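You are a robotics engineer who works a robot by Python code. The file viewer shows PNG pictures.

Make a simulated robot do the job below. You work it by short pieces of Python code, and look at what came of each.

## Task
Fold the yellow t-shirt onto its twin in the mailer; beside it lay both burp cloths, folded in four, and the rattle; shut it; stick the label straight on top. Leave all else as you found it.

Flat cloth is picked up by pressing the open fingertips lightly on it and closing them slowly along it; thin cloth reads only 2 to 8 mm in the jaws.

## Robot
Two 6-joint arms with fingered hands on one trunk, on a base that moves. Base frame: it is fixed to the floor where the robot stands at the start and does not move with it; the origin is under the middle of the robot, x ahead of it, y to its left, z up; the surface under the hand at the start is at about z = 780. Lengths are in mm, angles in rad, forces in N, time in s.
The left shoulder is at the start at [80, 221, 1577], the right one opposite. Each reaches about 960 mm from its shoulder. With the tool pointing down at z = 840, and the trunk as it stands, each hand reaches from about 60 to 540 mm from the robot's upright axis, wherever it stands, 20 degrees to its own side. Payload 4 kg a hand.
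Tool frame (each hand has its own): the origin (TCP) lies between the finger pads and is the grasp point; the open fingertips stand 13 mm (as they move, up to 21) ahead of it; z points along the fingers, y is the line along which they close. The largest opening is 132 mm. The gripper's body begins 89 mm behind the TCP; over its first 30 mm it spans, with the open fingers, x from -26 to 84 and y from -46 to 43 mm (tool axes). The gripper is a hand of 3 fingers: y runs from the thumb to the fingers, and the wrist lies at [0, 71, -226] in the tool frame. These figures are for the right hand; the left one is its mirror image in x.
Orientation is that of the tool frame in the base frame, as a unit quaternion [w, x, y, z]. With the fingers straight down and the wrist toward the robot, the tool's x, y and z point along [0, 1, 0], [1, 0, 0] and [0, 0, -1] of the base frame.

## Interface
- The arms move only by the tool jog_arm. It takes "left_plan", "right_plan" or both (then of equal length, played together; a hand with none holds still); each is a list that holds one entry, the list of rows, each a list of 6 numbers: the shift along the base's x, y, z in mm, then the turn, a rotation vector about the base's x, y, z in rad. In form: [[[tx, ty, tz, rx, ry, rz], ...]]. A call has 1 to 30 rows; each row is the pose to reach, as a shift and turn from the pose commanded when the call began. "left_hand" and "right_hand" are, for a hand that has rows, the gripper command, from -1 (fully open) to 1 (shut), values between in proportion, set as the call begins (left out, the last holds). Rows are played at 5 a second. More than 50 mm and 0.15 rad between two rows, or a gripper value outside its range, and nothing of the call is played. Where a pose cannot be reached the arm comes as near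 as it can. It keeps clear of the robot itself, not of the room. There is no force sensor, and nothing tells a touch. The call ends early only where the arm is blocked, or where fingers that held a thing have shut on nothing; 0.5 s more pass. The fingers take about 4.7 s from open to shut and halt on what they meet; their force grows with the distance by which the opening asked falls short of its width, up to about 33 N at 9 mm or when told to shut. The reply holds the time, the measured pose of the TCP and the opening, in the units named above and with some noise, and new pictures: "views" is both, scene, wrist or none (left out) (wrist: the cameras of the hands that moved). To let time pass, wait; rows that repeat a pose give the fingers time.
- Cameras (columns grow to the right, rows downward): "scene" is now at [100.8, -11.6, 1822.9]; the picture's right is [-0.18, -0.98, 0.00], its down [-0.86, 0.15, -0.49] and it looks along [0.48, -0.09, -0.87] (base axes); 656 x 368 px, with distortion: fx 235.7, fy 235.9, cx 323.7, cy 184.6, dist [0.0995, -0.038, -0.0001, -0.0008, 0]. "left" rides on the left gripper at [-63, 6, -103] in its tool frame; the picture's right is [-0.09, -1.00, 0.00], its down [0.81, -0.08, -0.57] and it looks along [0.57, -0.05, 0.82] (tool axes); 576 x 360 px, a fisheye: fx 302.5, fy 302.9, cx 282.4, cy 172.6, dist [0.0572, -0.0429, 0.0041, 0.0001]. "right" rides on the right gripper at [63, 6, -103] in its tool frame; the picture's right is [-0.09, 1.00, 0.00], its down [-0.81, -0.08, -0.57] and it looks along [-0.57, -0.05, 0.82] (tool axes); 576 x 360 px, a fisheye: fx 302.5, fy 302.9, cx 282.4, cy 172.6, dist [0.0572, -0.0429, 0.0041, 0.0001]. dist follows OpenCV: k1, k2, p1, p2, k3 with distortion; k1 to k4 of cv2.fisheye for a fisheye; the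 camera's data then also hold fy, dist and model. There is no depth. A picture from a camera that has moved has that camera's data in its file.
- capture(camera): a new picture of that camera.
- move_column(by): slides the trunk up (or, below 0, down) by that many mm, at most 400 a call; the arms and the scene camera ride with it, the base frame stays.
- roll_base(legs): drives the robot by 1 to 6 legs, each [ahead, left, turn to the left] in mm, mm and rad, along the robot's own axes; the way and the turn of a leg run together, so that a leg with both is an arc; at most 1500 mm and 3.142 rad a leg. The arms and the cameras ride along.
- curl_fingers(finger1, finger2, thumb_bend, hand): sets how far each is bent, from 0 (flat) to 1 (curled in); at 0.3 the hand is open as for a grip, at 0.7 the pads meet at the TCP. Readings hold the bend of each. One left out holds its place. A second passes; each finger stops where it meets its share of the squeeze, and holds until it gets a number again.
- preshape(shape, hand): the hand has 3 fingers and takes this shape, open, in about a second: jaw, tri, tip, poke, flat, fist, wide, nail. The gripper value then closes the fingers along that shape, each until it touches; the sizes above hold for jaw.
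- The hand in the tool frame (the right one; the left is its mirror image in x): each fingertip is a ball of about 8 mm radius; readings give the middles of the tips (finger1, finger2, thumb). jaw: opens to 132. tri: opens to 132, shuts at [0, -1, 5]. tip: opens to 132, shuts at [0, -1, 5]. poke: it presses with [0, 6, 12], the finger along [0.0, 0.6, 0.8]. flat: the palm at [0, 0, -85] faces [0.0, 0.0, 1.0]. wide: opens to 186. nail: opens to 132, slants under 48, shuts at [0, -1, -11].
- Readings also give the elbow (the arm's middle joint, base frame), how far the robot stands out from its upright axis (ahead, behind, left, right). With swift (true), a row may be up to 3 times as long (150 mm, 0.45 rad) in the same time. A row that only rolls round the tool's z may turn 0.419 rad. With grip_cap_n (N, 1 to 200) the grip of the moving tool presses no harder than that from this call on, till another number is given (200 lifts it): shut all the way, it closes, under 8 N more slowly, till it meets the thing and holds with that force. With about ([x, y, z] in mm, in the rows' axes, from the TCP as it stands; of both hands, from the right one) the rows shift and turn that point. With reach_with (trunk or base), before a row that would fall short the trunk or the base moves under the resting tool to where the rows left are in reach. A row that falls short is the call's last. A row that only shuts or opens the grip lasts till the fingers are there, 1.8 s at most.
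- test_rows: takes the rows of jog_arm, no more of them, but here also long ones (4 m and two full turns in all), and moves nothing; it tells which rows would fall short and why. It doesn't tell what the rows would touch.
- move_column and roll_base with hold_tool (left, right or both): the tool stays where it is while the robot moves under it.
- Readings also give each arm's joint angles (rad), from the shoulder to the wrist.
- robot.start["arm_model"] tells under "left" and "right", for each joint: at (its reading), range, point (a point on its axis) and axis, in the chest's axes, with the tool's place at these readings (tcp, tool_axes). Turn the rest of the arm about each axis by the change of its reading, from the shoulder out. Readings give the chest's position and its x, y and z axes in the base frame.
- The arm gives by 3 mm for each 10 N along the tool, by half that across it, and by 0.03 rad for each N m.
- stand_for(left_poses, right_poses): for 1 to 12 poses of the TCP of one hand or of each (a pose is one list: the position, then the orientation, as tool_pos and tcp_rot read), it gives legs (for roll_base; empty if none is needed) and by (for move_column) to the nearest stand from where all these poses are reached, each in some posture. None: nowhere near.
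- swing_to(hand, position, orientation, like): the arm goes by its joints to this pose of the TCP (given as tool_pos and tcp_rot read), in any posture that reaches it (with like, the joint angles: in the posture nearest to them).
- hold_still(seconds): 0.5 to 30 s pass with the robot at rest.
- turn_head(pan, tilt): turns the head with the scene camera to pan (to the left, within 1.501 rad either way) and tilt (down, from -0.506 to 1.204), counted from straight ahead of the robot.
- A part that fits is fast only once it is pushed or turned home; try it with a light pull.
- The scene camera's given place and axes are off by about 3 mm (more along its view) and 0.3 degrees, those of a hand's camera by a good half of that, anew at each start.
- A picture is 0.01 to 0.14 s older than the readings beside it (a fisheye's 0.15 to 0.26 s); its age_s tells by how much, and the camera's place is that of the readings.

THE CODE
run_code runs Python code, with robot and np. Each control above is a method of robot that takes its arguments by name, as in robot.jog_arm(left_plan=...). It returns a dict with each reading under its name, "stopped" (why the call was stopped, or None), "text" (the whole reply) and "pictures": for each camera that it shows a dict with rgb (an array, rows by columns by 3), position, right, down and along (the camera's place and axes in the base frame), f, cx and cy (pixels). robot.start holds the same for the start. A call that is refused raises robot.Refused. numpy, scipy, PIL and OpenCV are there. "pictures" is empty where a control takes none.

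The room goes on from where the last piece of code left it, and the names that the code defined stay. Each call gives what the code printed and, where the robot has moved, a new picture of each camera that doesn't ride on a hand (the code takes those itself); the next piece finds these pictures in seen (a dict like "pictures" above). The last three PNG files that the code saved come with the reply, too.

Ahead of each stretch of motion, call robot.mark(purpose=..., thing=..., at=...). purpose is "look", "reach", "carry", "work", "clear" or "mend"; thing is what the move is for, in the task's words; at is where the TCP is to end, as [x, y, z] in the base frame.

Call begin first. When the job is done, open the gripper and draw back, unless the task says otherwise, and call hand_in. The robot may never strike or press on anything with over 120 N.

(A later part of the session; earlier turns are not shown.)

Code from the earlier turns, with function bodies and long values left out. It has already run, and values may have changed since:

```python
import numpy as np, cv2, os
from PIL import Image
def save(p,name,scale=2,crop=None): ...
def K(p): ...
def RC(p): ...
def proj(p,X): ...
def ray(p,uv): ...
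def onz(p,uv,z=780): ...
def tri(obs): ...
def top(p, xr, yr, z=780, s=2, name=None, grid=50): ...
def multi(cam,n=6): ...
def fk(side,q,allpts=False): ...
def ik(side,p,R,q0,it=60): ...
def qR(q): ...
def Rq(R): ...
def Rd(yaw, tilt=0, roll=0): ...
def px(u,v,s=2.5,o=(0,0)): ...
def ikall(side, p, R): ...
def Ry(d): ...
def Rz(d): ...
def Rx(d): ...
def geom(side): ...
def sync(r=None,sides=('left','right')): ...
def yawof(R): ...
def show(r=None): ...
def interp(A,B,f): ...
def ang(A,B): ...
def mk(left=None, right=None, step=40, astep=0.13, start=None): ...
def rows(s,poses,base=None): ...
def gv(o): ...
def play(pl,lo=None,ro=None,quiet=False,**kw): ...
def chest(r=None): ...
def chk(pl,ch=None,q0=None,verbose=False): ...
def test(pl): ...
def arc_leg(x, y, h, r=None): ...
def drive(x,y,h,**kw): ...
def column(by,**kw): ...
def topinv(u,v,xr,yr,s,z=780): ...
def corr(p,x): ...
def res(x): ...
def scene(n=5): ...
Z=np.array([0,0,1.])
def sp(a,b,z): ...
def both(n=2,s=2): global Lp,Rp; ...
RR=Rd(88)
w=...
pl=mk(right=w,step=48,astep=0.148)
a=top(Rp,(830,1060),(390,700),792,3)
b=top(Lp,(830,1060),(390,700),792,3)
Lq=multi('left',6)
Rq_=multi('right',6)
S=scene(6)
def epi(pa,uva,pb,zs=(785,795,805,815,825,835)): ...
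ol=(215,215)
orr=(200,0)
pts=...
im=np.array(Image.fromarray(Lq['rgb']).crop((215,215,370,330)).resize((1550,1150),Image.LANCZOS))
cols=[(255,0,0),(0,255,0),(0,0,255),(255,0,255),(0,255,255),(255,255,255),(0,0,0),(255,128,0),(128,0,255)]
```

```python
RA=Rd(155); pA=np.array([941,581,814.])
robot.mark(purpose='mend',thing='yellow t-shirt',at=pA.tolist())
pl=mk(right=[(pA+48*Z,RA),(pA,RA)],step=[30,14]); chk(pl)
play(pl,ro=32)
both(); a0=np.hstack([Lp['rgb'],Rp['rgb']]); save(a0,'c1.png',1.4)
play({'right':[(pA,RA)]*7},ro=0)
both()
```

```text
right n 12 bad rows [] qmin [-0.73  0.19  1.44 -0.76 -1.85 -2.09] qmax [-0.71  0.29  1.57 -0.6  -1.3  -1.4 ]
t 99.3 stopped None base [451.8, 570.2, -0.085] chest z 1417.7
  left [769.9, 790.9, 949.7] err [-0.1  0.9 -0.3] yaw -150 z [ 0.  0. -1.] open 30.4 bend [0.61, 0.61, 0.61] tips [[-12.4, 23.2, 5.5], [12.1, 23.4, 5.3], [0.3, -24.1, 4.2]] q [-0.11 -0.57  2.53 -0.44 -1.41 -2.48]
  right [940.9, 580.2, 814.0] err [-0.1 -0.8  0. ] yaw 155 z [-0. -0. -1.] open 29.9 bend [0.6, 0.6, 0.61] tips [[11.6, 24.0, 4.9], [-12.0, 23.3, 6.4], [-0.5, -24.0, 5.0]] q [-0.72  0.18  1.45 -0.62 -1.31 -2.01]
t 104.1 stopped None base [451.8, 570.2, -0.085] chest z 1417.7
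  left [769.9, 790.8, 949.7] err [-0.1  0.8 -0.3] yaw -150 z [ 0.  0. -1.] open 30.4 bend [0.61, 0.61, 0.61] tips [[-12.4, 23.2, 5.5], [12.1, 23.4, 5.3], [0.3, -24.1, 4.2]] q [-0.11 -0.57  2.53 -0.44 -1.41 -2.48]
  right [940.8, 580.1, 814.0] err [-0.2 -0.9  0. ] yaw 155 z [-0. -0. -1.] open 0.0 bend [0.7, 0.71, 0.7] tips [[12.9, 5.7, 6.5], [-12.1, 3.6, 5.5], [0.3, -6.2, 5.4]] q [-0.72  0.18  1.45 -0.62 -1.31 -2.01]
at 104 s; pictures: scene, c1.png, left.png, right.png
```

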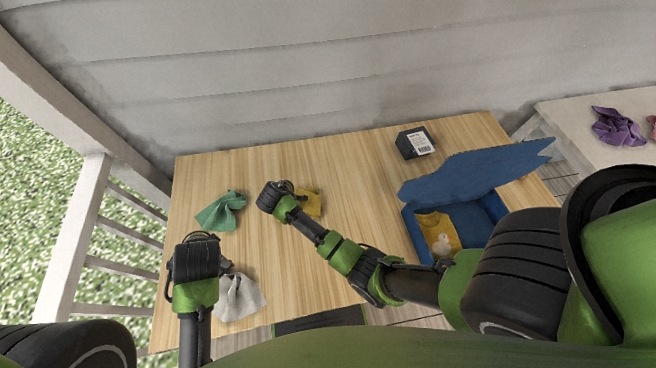

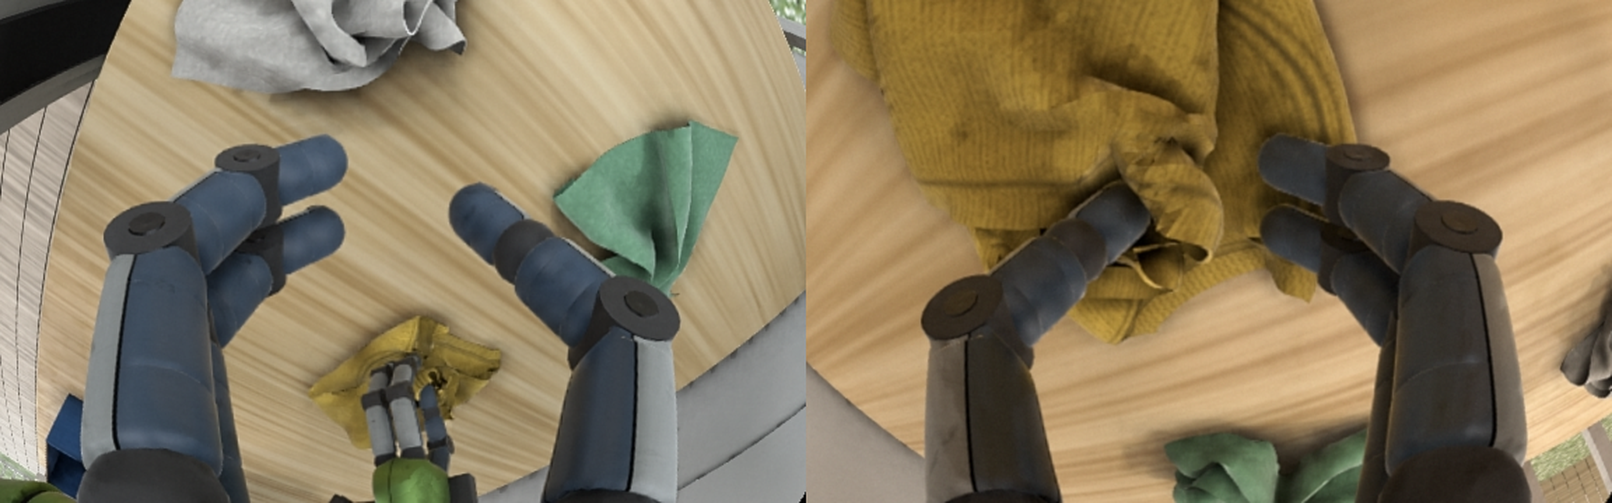

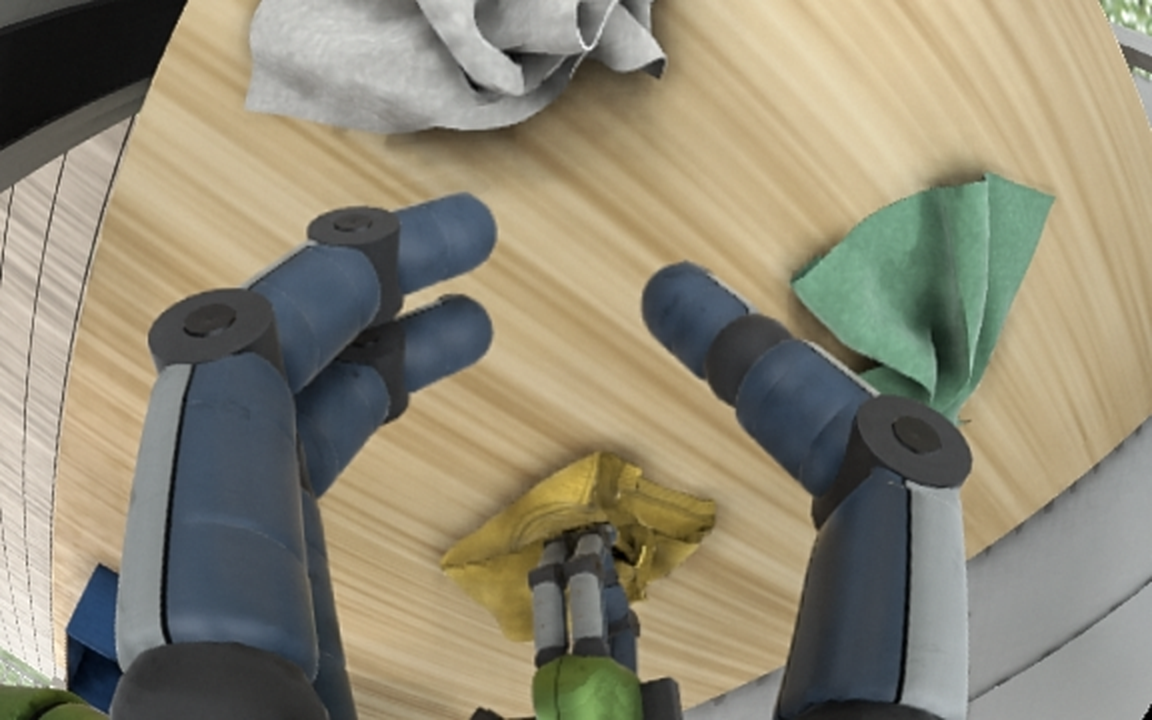

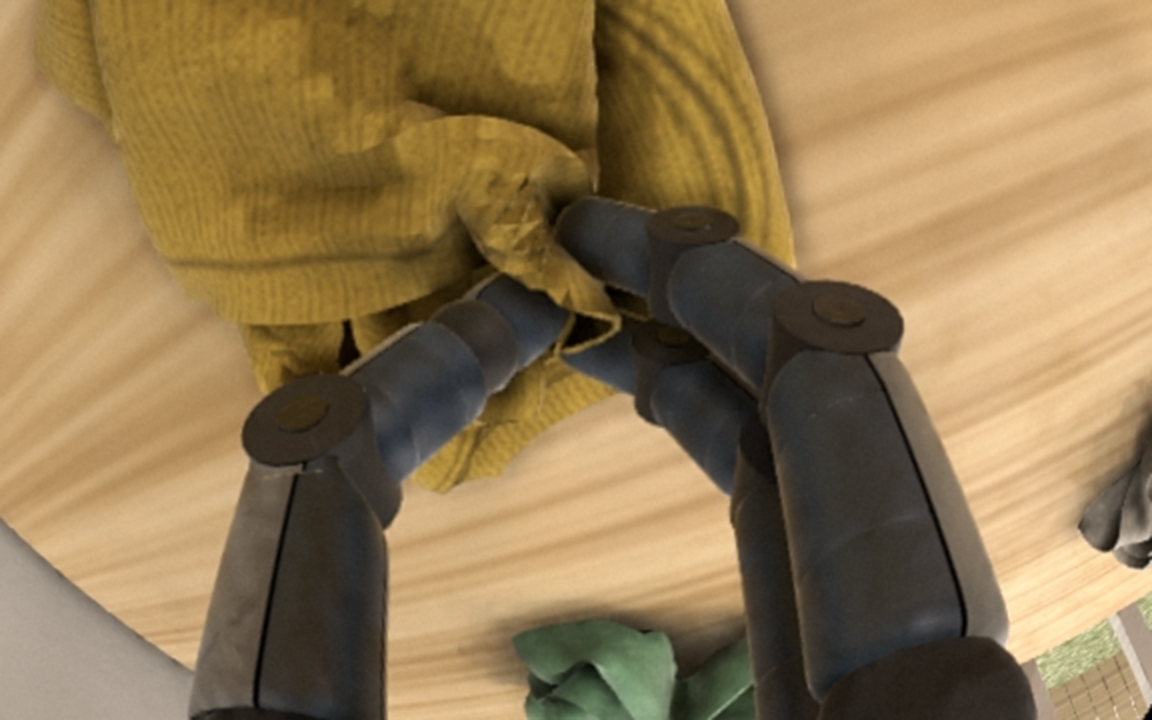

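```python
robot.mark(purpose='mend',thing='yellow t-shirt',at=[899,606,812])
pl=mk(right=[((932,586,832),Rd(159)),((910,598,832),Rd(168)),((899,606,813),Rd(175))],step=10); chk(pl)
play(pl)
both()
a=top(Rp,(830,1060),(390,700),795,3);b=top(Lp,(830,1060),(390,700),795,3)
Image.fromarray(np.hstack([a,b])).save('top.png')
```

```text
right n 9 bad rows [] qmin [-0.78  0.09  1.46 -0.61 -1.32 -2.27] qmax [-0.72  0.18  1.59 -0.51 -1.17 -2.04]
t 106.5 stopped None base [451.8, 570.2, -0.085] chest z 1417.7
  left [769.7, 790.7, 949.8] err [-0.3  0.7 -0.2] yaw -150 z [ 0.  0. -1.] open 30.4 bend [0.61, 0.61, 0.61] tips [[-12.4, 23.2, 5.5], [12.1, 23.4, 5.3], [0.3, -24.1, 4.2]] q [-0.11 -0.57  2.53 -0.44 -1.41 -2.48]
  right [898.4, 605.1, 813.2] err [-0.6 -0.9  0.2] yaw 175 z [-0.  0. -1.] open 0.0 bend [0.7, 0.71, 0.7] tips [[12.9, 5.7, 6.5], [-12.1, 3.6, 5.5], [0.3, -6.2, 5.4]] q [-0.79  0.08  1.58 -0.52 -1.18 -2.27]
at 107 s; pictures: scene, left.png, right.png, top.png
```

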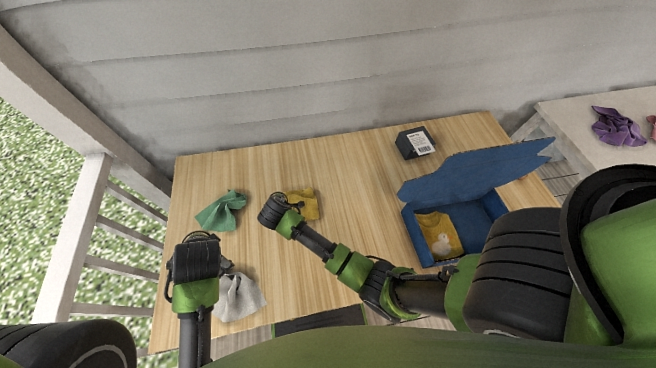

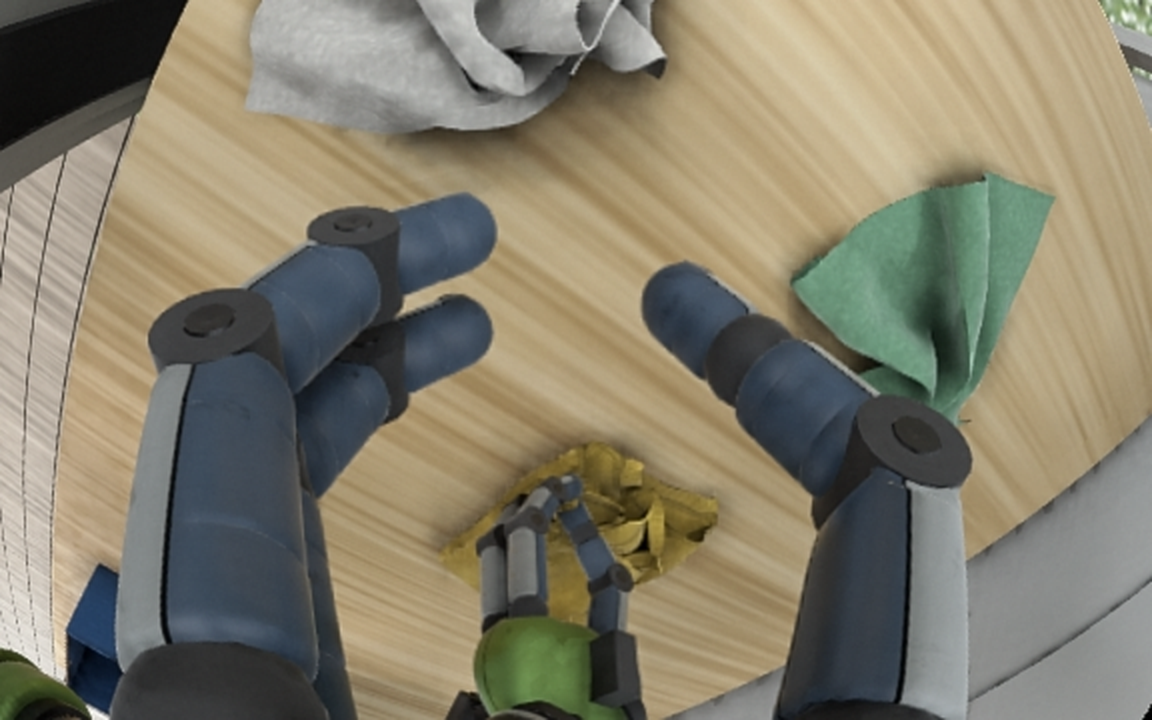

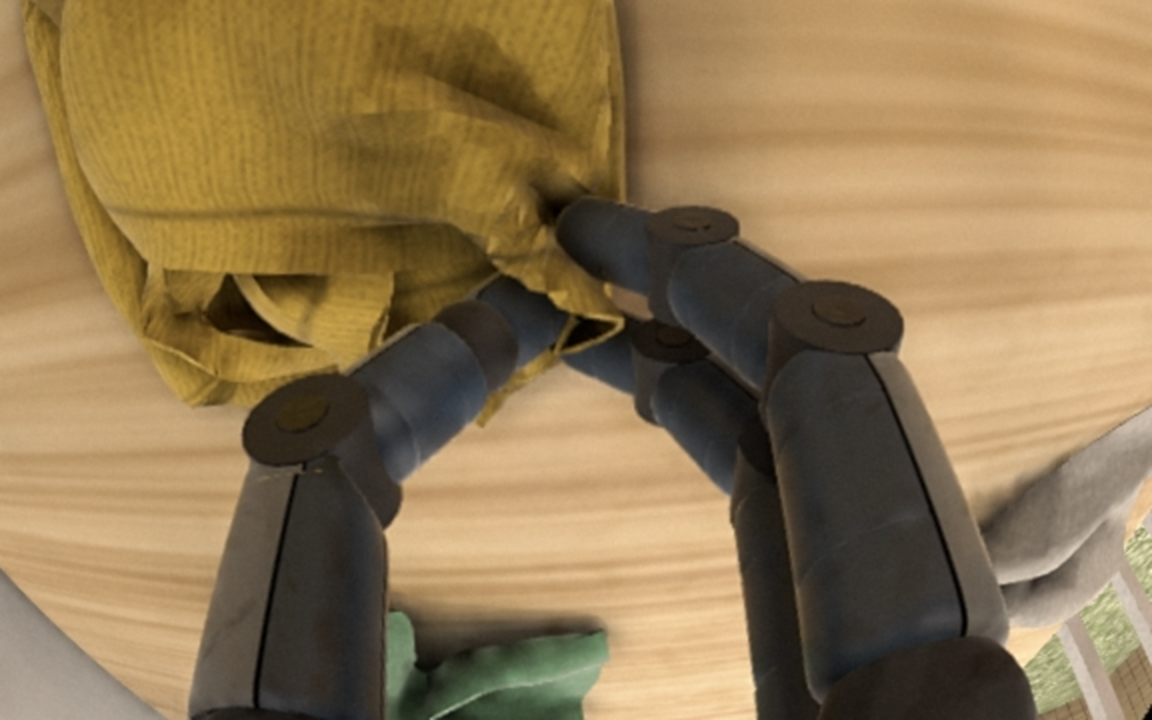

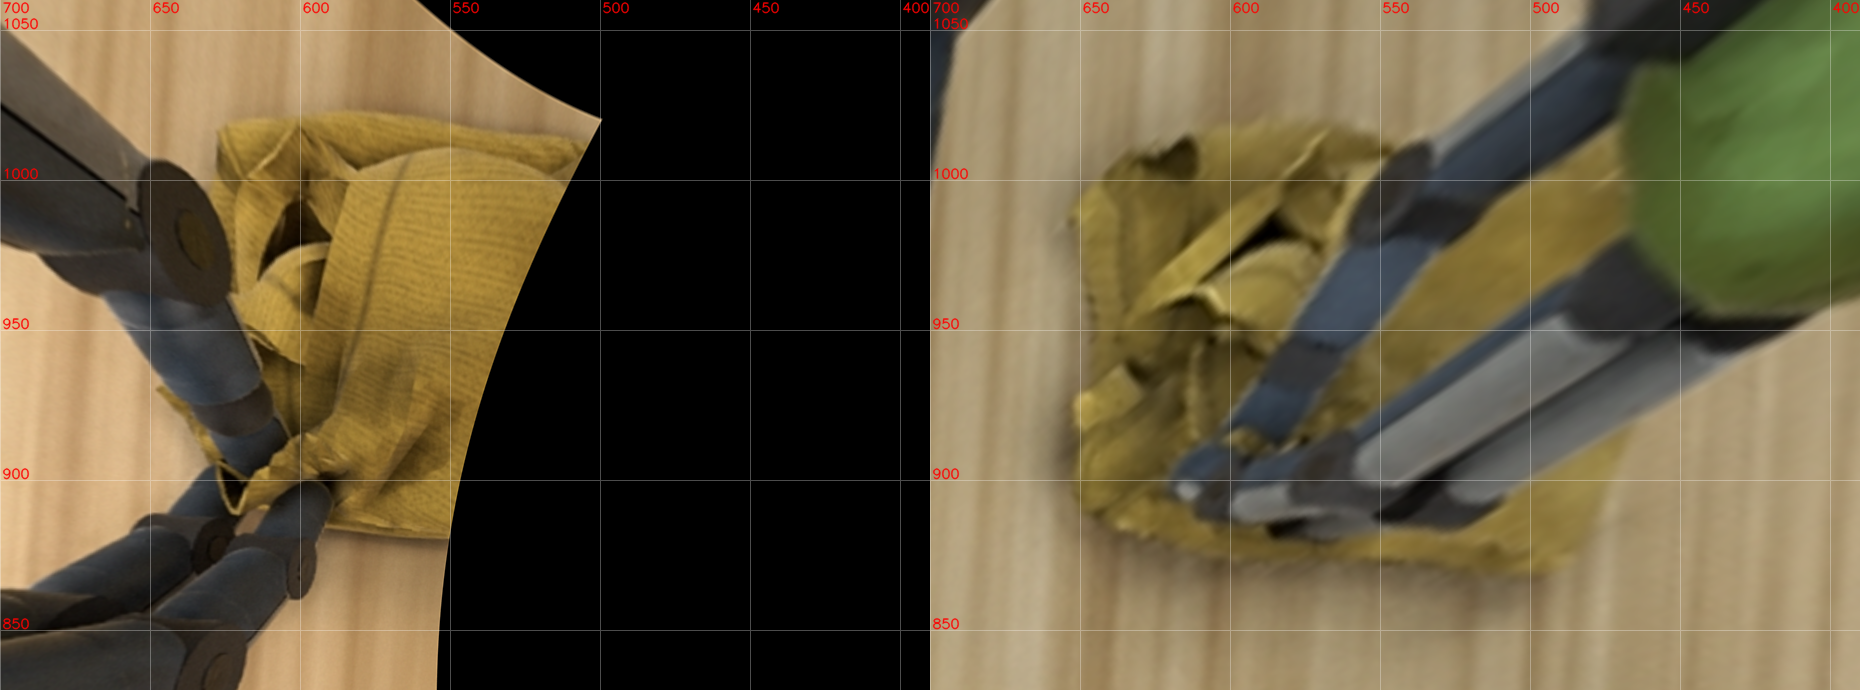

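```python
robot.mark(purpose='clear',thing='yellow t-shirt',at=[940,450,895])
RA=Rd(175)
w=[((898,607,811),RA),((897,608,811),RA),((896,610,812),RA),((895,613,818),RA),((895,613,845),RA),((905,570,880),Rd(165)),((935,455,895),Rd(135))]
pl=mk(right=w,step=45); chk(pl)
play(pl,ro=22)
both()
S=scene(5)
a=top(Rp,(830,1060),(390,700),797,2.5);b=top(Lp,(830,1060),(390,700),797,2.5);c=top(S,(830,1060),(390,700),797,2.5)
Image.fromarray(np.vstack([np.hstack([a,b]),np.hstack([c,c*0])])).save('top.png')
```

```text
right n 12 bad rows [] qmin [-0.8   0.07  1.56 -0.64 -1.58 -2.3 ] qmax [-0.49  0.1   1.8  -0.5  -1.17 -2.07]
t 110.0 stopped None base [451.8, 570.2, -0.085] chest z 1417.7
  left [769.8, 790.6, 949.7] err [-0.2  0.6 -0.3] yaw -150 z [ 0.  0. -1.] open 30.4 bend [0.61, 0.61, 0.61] tips [[-12.4, 23.2, 5.5], [12.1, 23.4, 5.3], [0.3, -24.1, 4.2]] q [-0.11 -0.57  2.53 -0.44 -1.41 -2.48]
  right [934.9, 453.9, 895.4] err [-0.1 -1.1  0.4] yaw 135 z [-0.  0. -1.] open 22.7 bend [0.63, 0.63, 0.63] tips [[11.5, 18.7, 5.1], [-12.0, 19.0, 4.6], [0.1, -20.5, 4.3]] q [-0.49  0.08  1.82 -0.63 -1.59 -2.07]
at 110 s; pictures: scene, left.png, right.png, top.png
```

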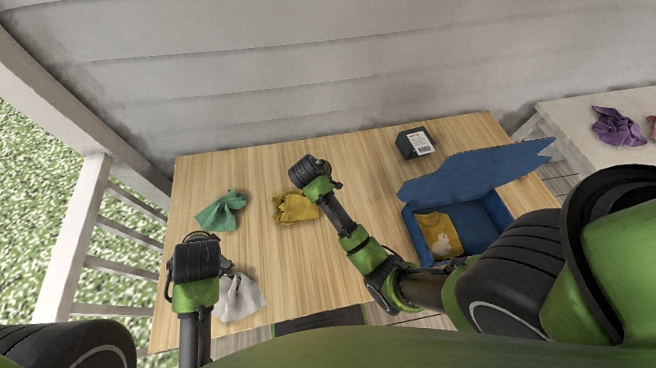

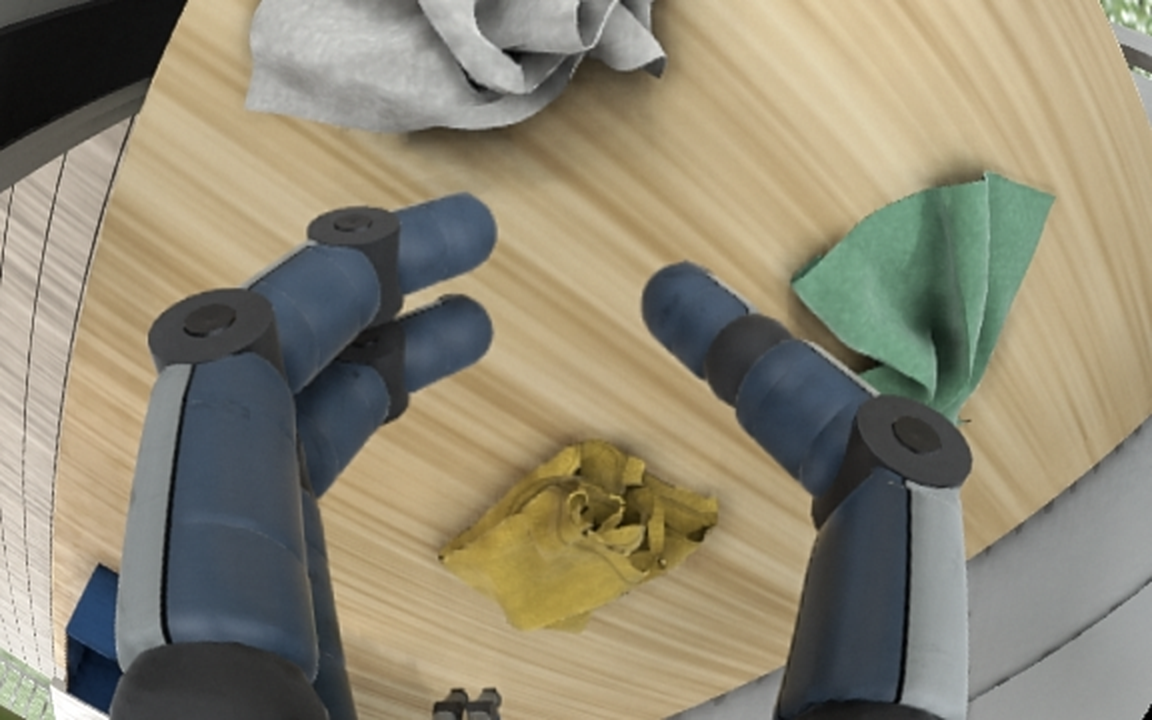

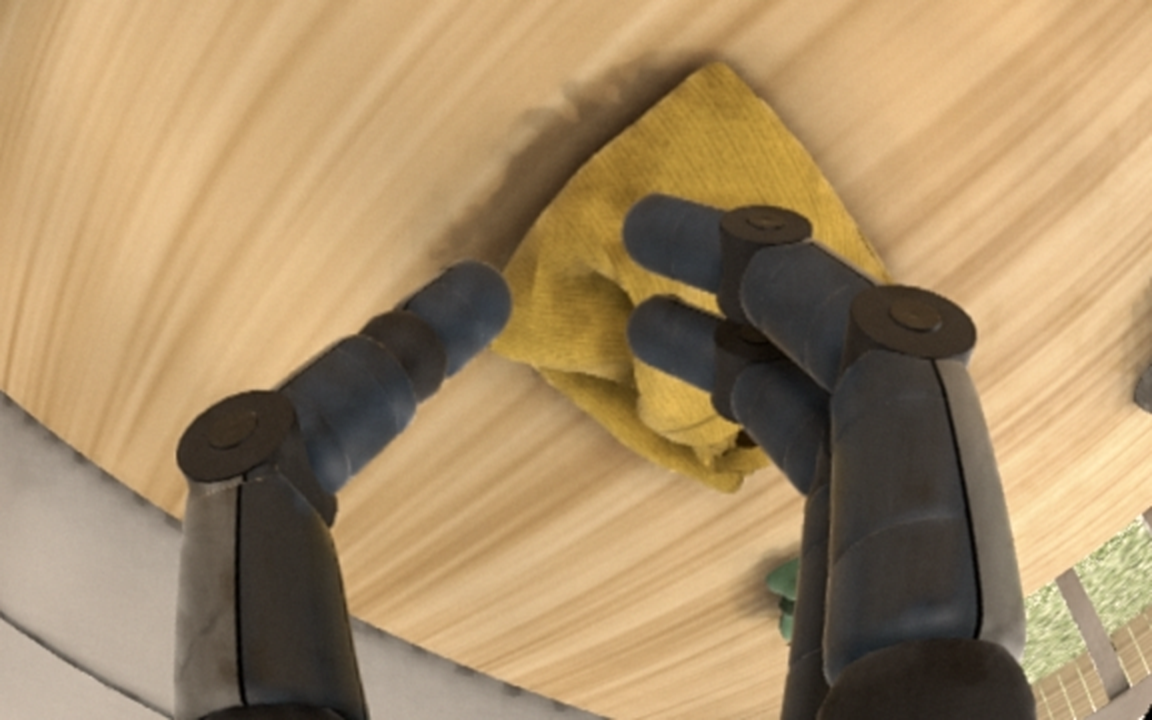

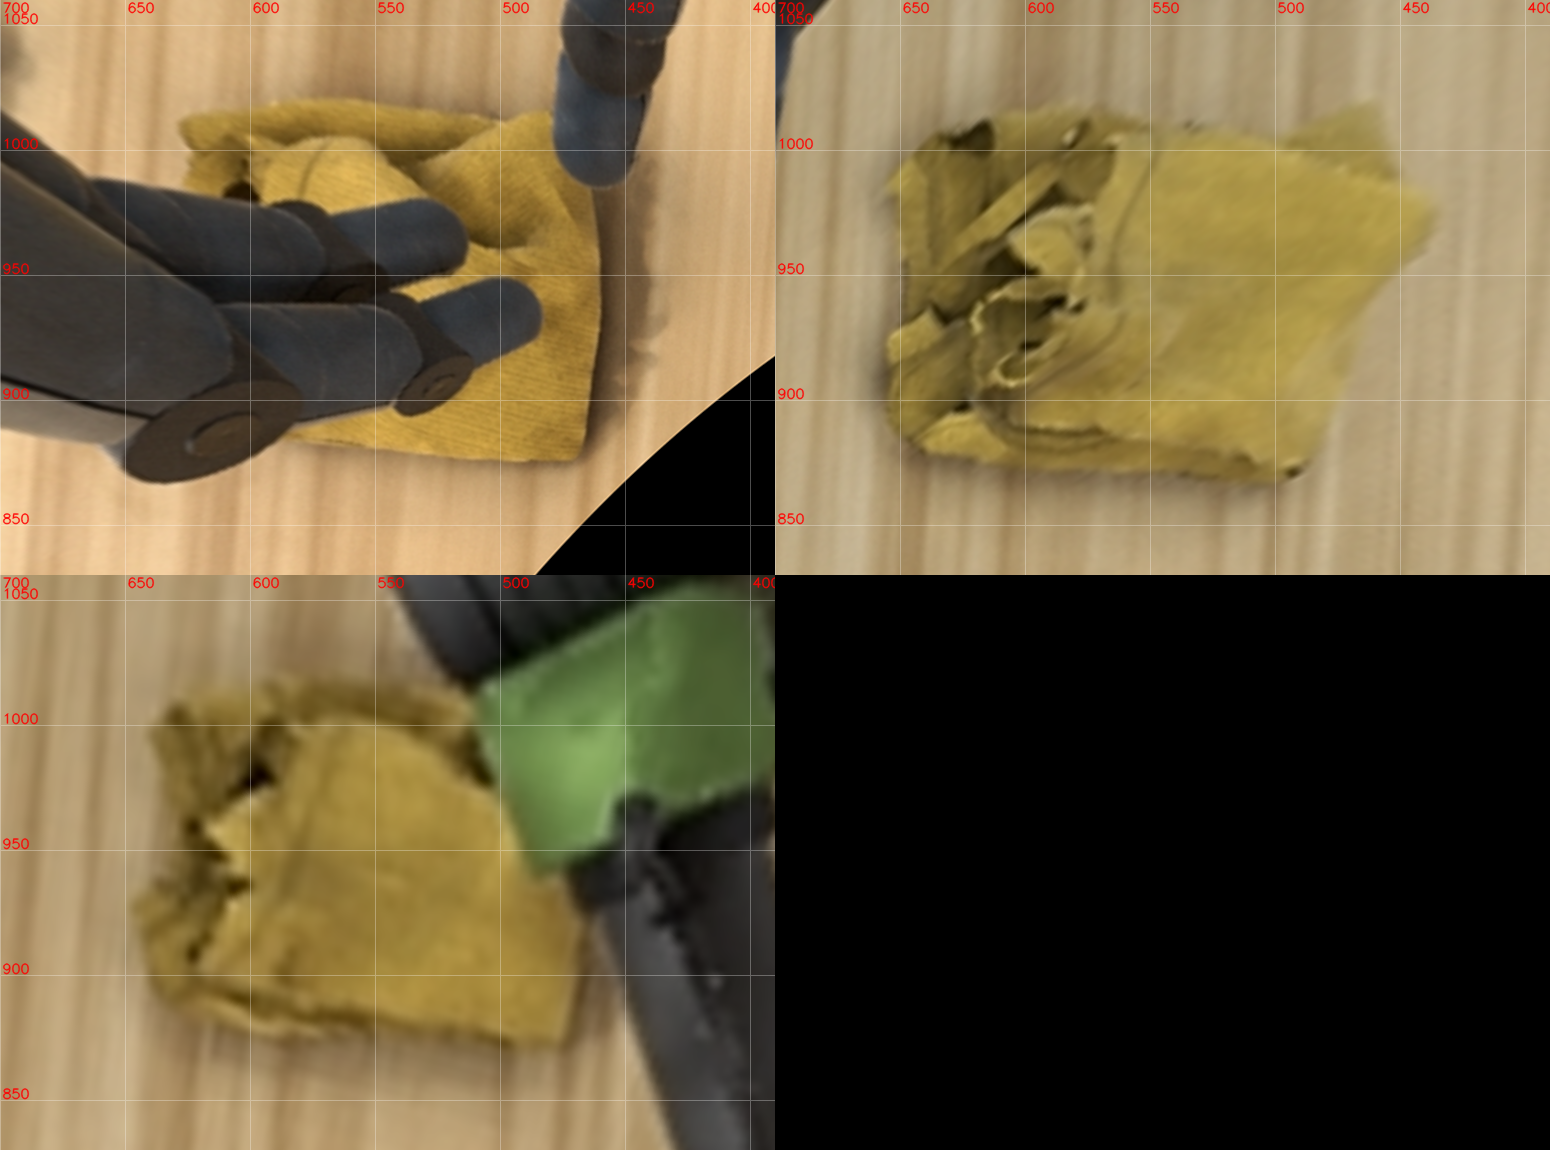

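```python
Lq=multi('left',6);Rq_=multi('right',6)
def epiplot(pa,pts,pb,crop,s,name,zs=(785,795,805,815,825,835)):
    im=np.array(Image.fromarray(pb['rgb']).crop(crop).resize((int((crop[2]-crop[0])*s),int((crop[3]-crop[1])*s)),Image.LANCZOS))
    for (k,uv),c in zip(pts.items(),cols*3):
        for z,u,X in epi(pa,uv,pb,zs):
            q=(int((u[0]+.5-crop[0])*s),int((u[1]+.5-crop[1])*s)); cv2.circle(im,q,3,c,-1); cv2.putText(im,str(z),(q[0]+6,q[1]),0,0.45,c,1,cv2.LINE_AA)
        print(k,c,onz(pa,[uv],zs[1]),onz(pa,[uv],zs[3]))
    Image.fromarray(im).save(name)
save(Lq,'left.png',10,(215,215,370,330));save(Rq_,'right.png',8,(240,110,400,255))
save(S,'c1.png',16,(262,175,332,235))
```

```text
at 110 s; pictures: left.png, right.png, c1.png
```

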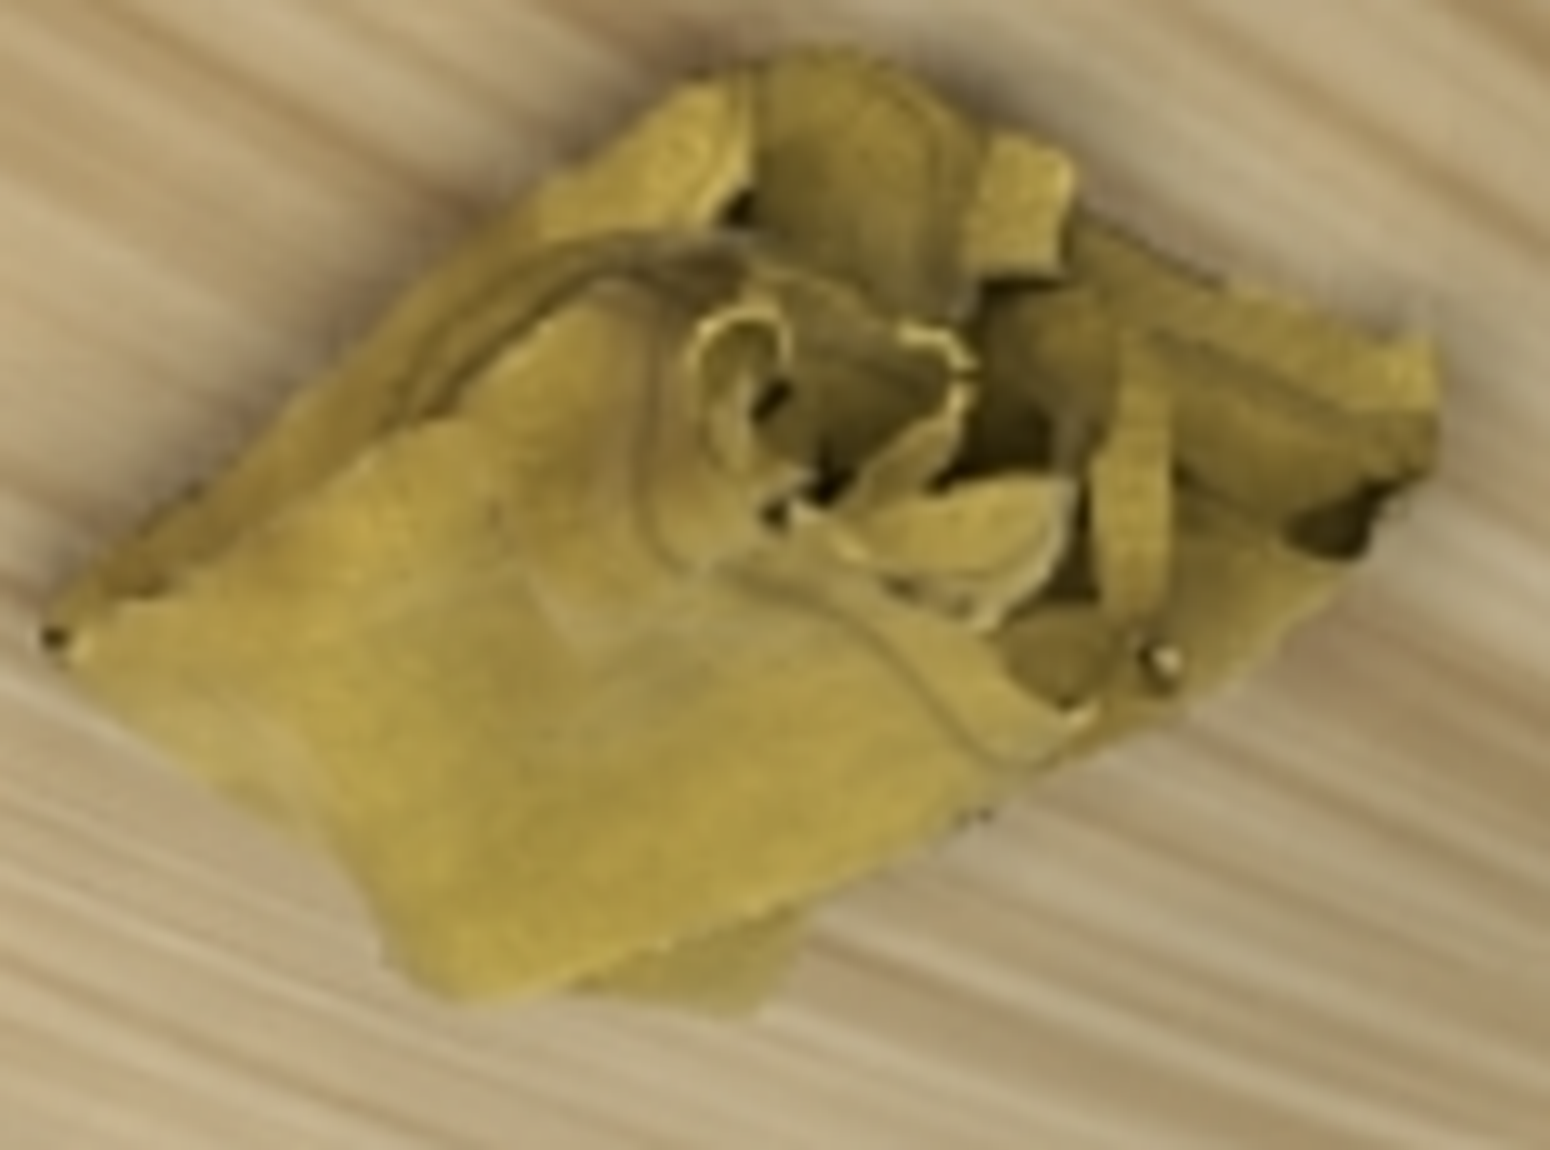

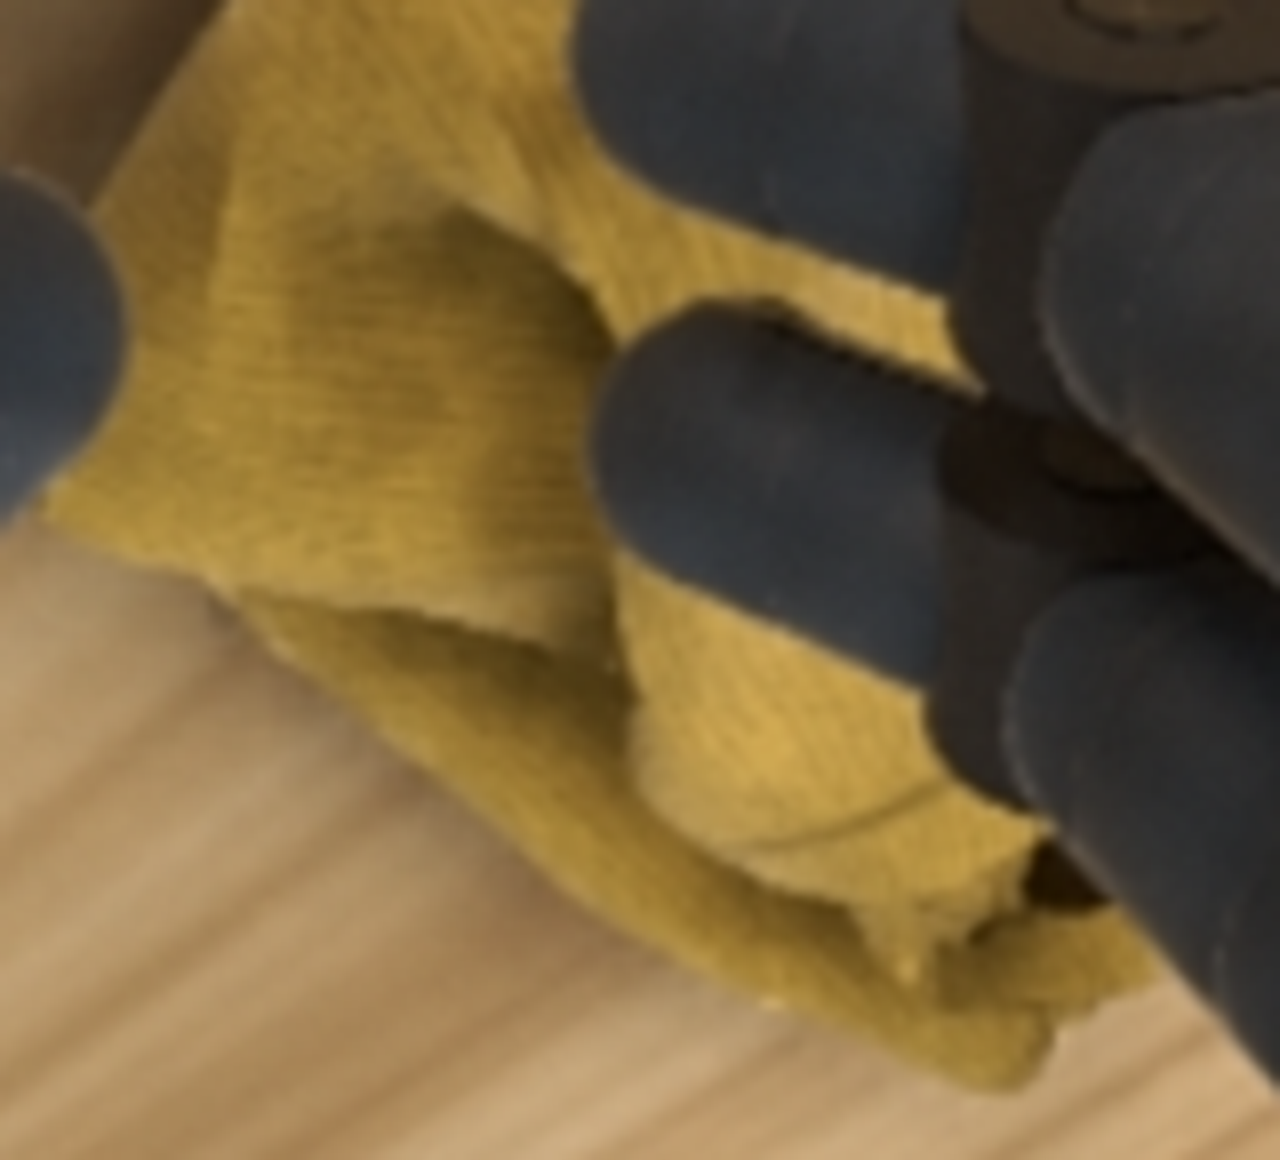

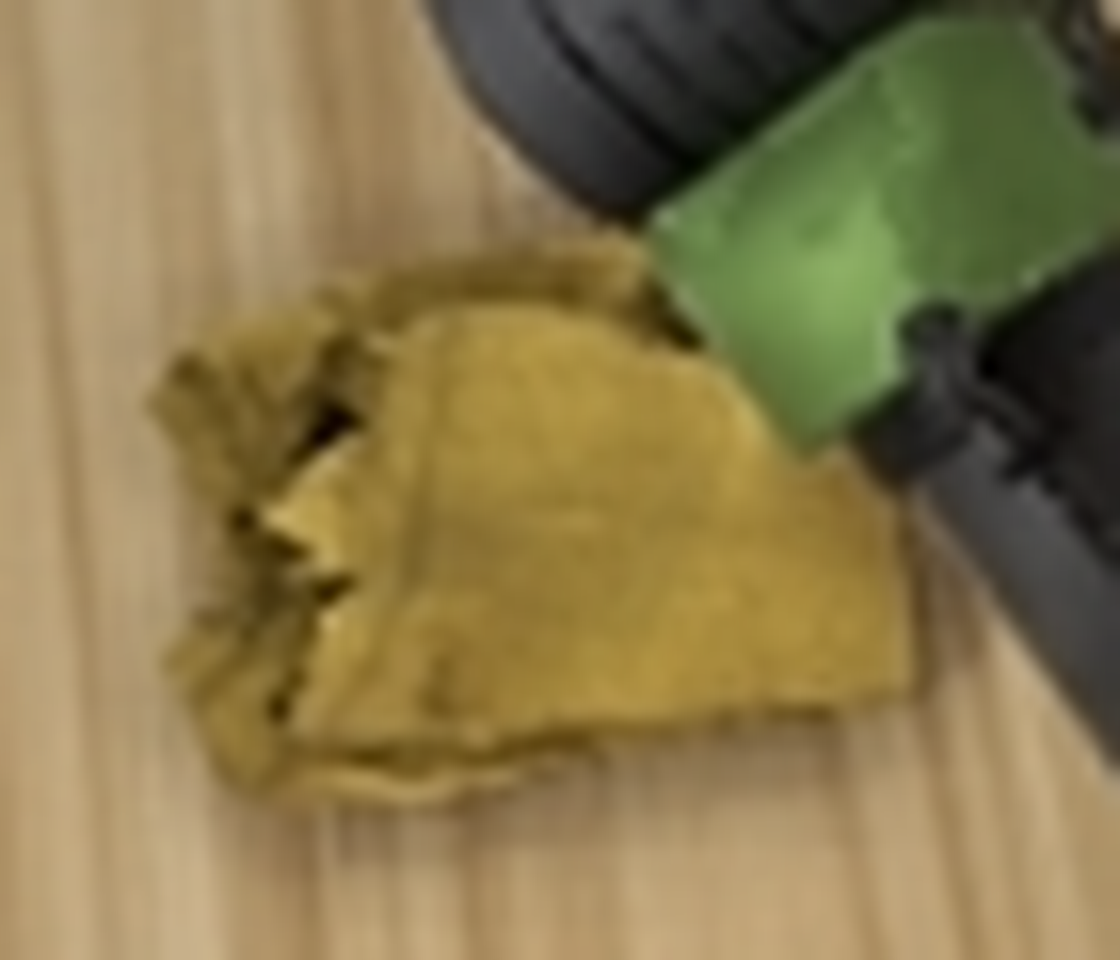

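```python
orr=(240,110);os_=(262,175)
print('corner tip',*tri([(Lq,px(1165,660,10,ol)),(Rq_,px(908,980,8,orr))]))
print('seam far',*tri([(Lq,px(1060,762,10,ol)),(Rq_,px(745,848,8,orr))]))
print('body edge end',*tri([(Lq,px(1080,715,10,ol)),(S,px(375,347,16,os_))]))
print('fold far corner',*tri([(Lq,px(755,1012,10,ol)),(Rq_,px(48,500,8,orr))]))
print('flap tip',*tri([(Lq,px(1075,482,10,ol)),(S,px(265,515,16,os_))]))
print('near loop',*tri([(Lq,px(740,310,10,ol)),(S,px(293,735,16,os_))]))
print('fold near corner',*tri([(Lq,px(75,655,10,ol)),(Rq_,px(718,62,2))]))
epiplot(Rq_,{'dent top':px(440,185,8,orr),'dent mid':px(615,345,8,orr),'dent low':px(640,780,8,orr),'fold peak':px(590,158,2)},Lq,(215,215,370,330),10,'left.png')
```

```text
corner tip [997.9 590.8 806.4] [1.9 1.9]
seam far [998.9 563.3 805.8] [1.2 1.2]
body edge end [988.1 581.8 813.1] [0.9 0.9]
fold far corner [1008.1  477.1  806.4] [0.3 0.3]
flap tip [955.3 617.  807.5] [1.1 1.1]
near loop [898.5 620.3 807.8] [1.9 1.9]
fold near corner [879.3 474.2 785.4] [2.9 2.9]
dent top (255, 0, 0) [[962.2 488.  795. ]] [[954.9 480.6 815. ]]
dent mid (0, 255, 0) [[964.5 512.8 795. ]] [[956.9 502.8 815. ]]
dent low (0, 0, 255) [[1003.9  554.1  795. ]] [[992.4 540.1 815. ]]
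fold peak (255, 0, 255) [[930.4 460.7 795. ]] [[926.2 455.9 815. ]]
at 110 s; pictures: left.png
```

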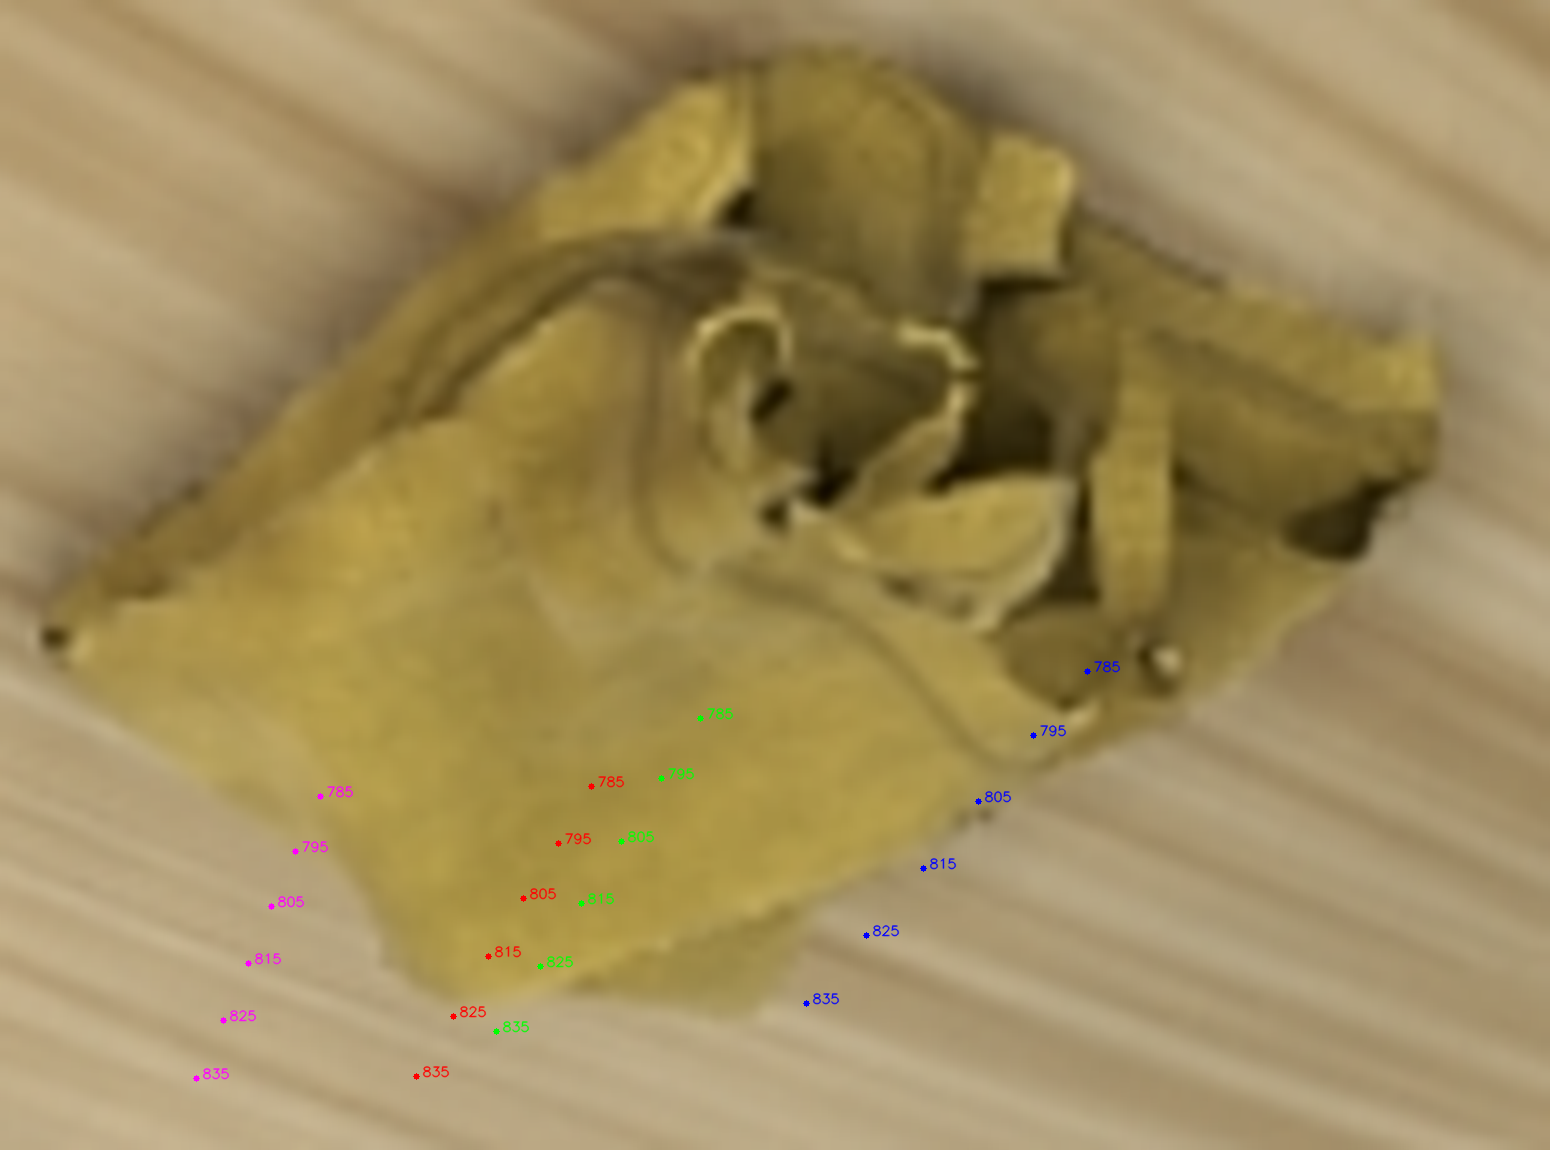

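```python
RB=Rd(165); pB=np.array([996,577,811.])
robot.mark(purpose='mend',thing='yellow t-shirt',at=pB.tolist())
pl=mk(right=[(pB+np.array([-8,-15,50]),RB),(pB+25*Z,RB),(pB,RB)],step=[40,25,12]); chk(pl)
play(pl,ro=26,quiet=True)
both(); a0=np.hstack([Lp['rgb'],Rp['rgb']]); save(a0,'c1.png',1.4)
play({'right':[(pB,RB)]*6},ro=0)
both()
```

```text
right n 10 bad rows [] qmin [-0.63  0.12  1.29 -0.61 -1.52 -2.32] qmax [-0.52  0.29  1.75 -0.5  -1.12 -2.11]
t 117.0 stopped None base [451.8, 570.2, -0.085] chest z 1417.7
  left [769.8, 790.9, 949.7] err [-0.2  0.9 -0.3] yaw -150 z [ 0.  0. -1.] open 30.4 bend [0.61, 0.61, 0.61] tips [[-12.4, 23.2, 5.5], [12.1, 23.4, 5.3], [0.3, -24.1, 4.2]] q [-0.11 -0.58  2.53 -0.44 -1.41 -2.48]
  right [995.5, 576.3, 811.5] err [-0.5 -0.7  0.5] yaw 165 z [-0.01  0.   -1.  ] open 0.0 bend [0.77, 0.77, 0.74] tips [[11.8, -8.5, -0.2], [-11.6, -8.1, 0.1], [0.1, 9.3, -3.3]] q [-0.63  0.28  1.31 -0.53 -1.13 -2.22]
at 117 s; pictures: scene, c1.png, left.png, right.png
```

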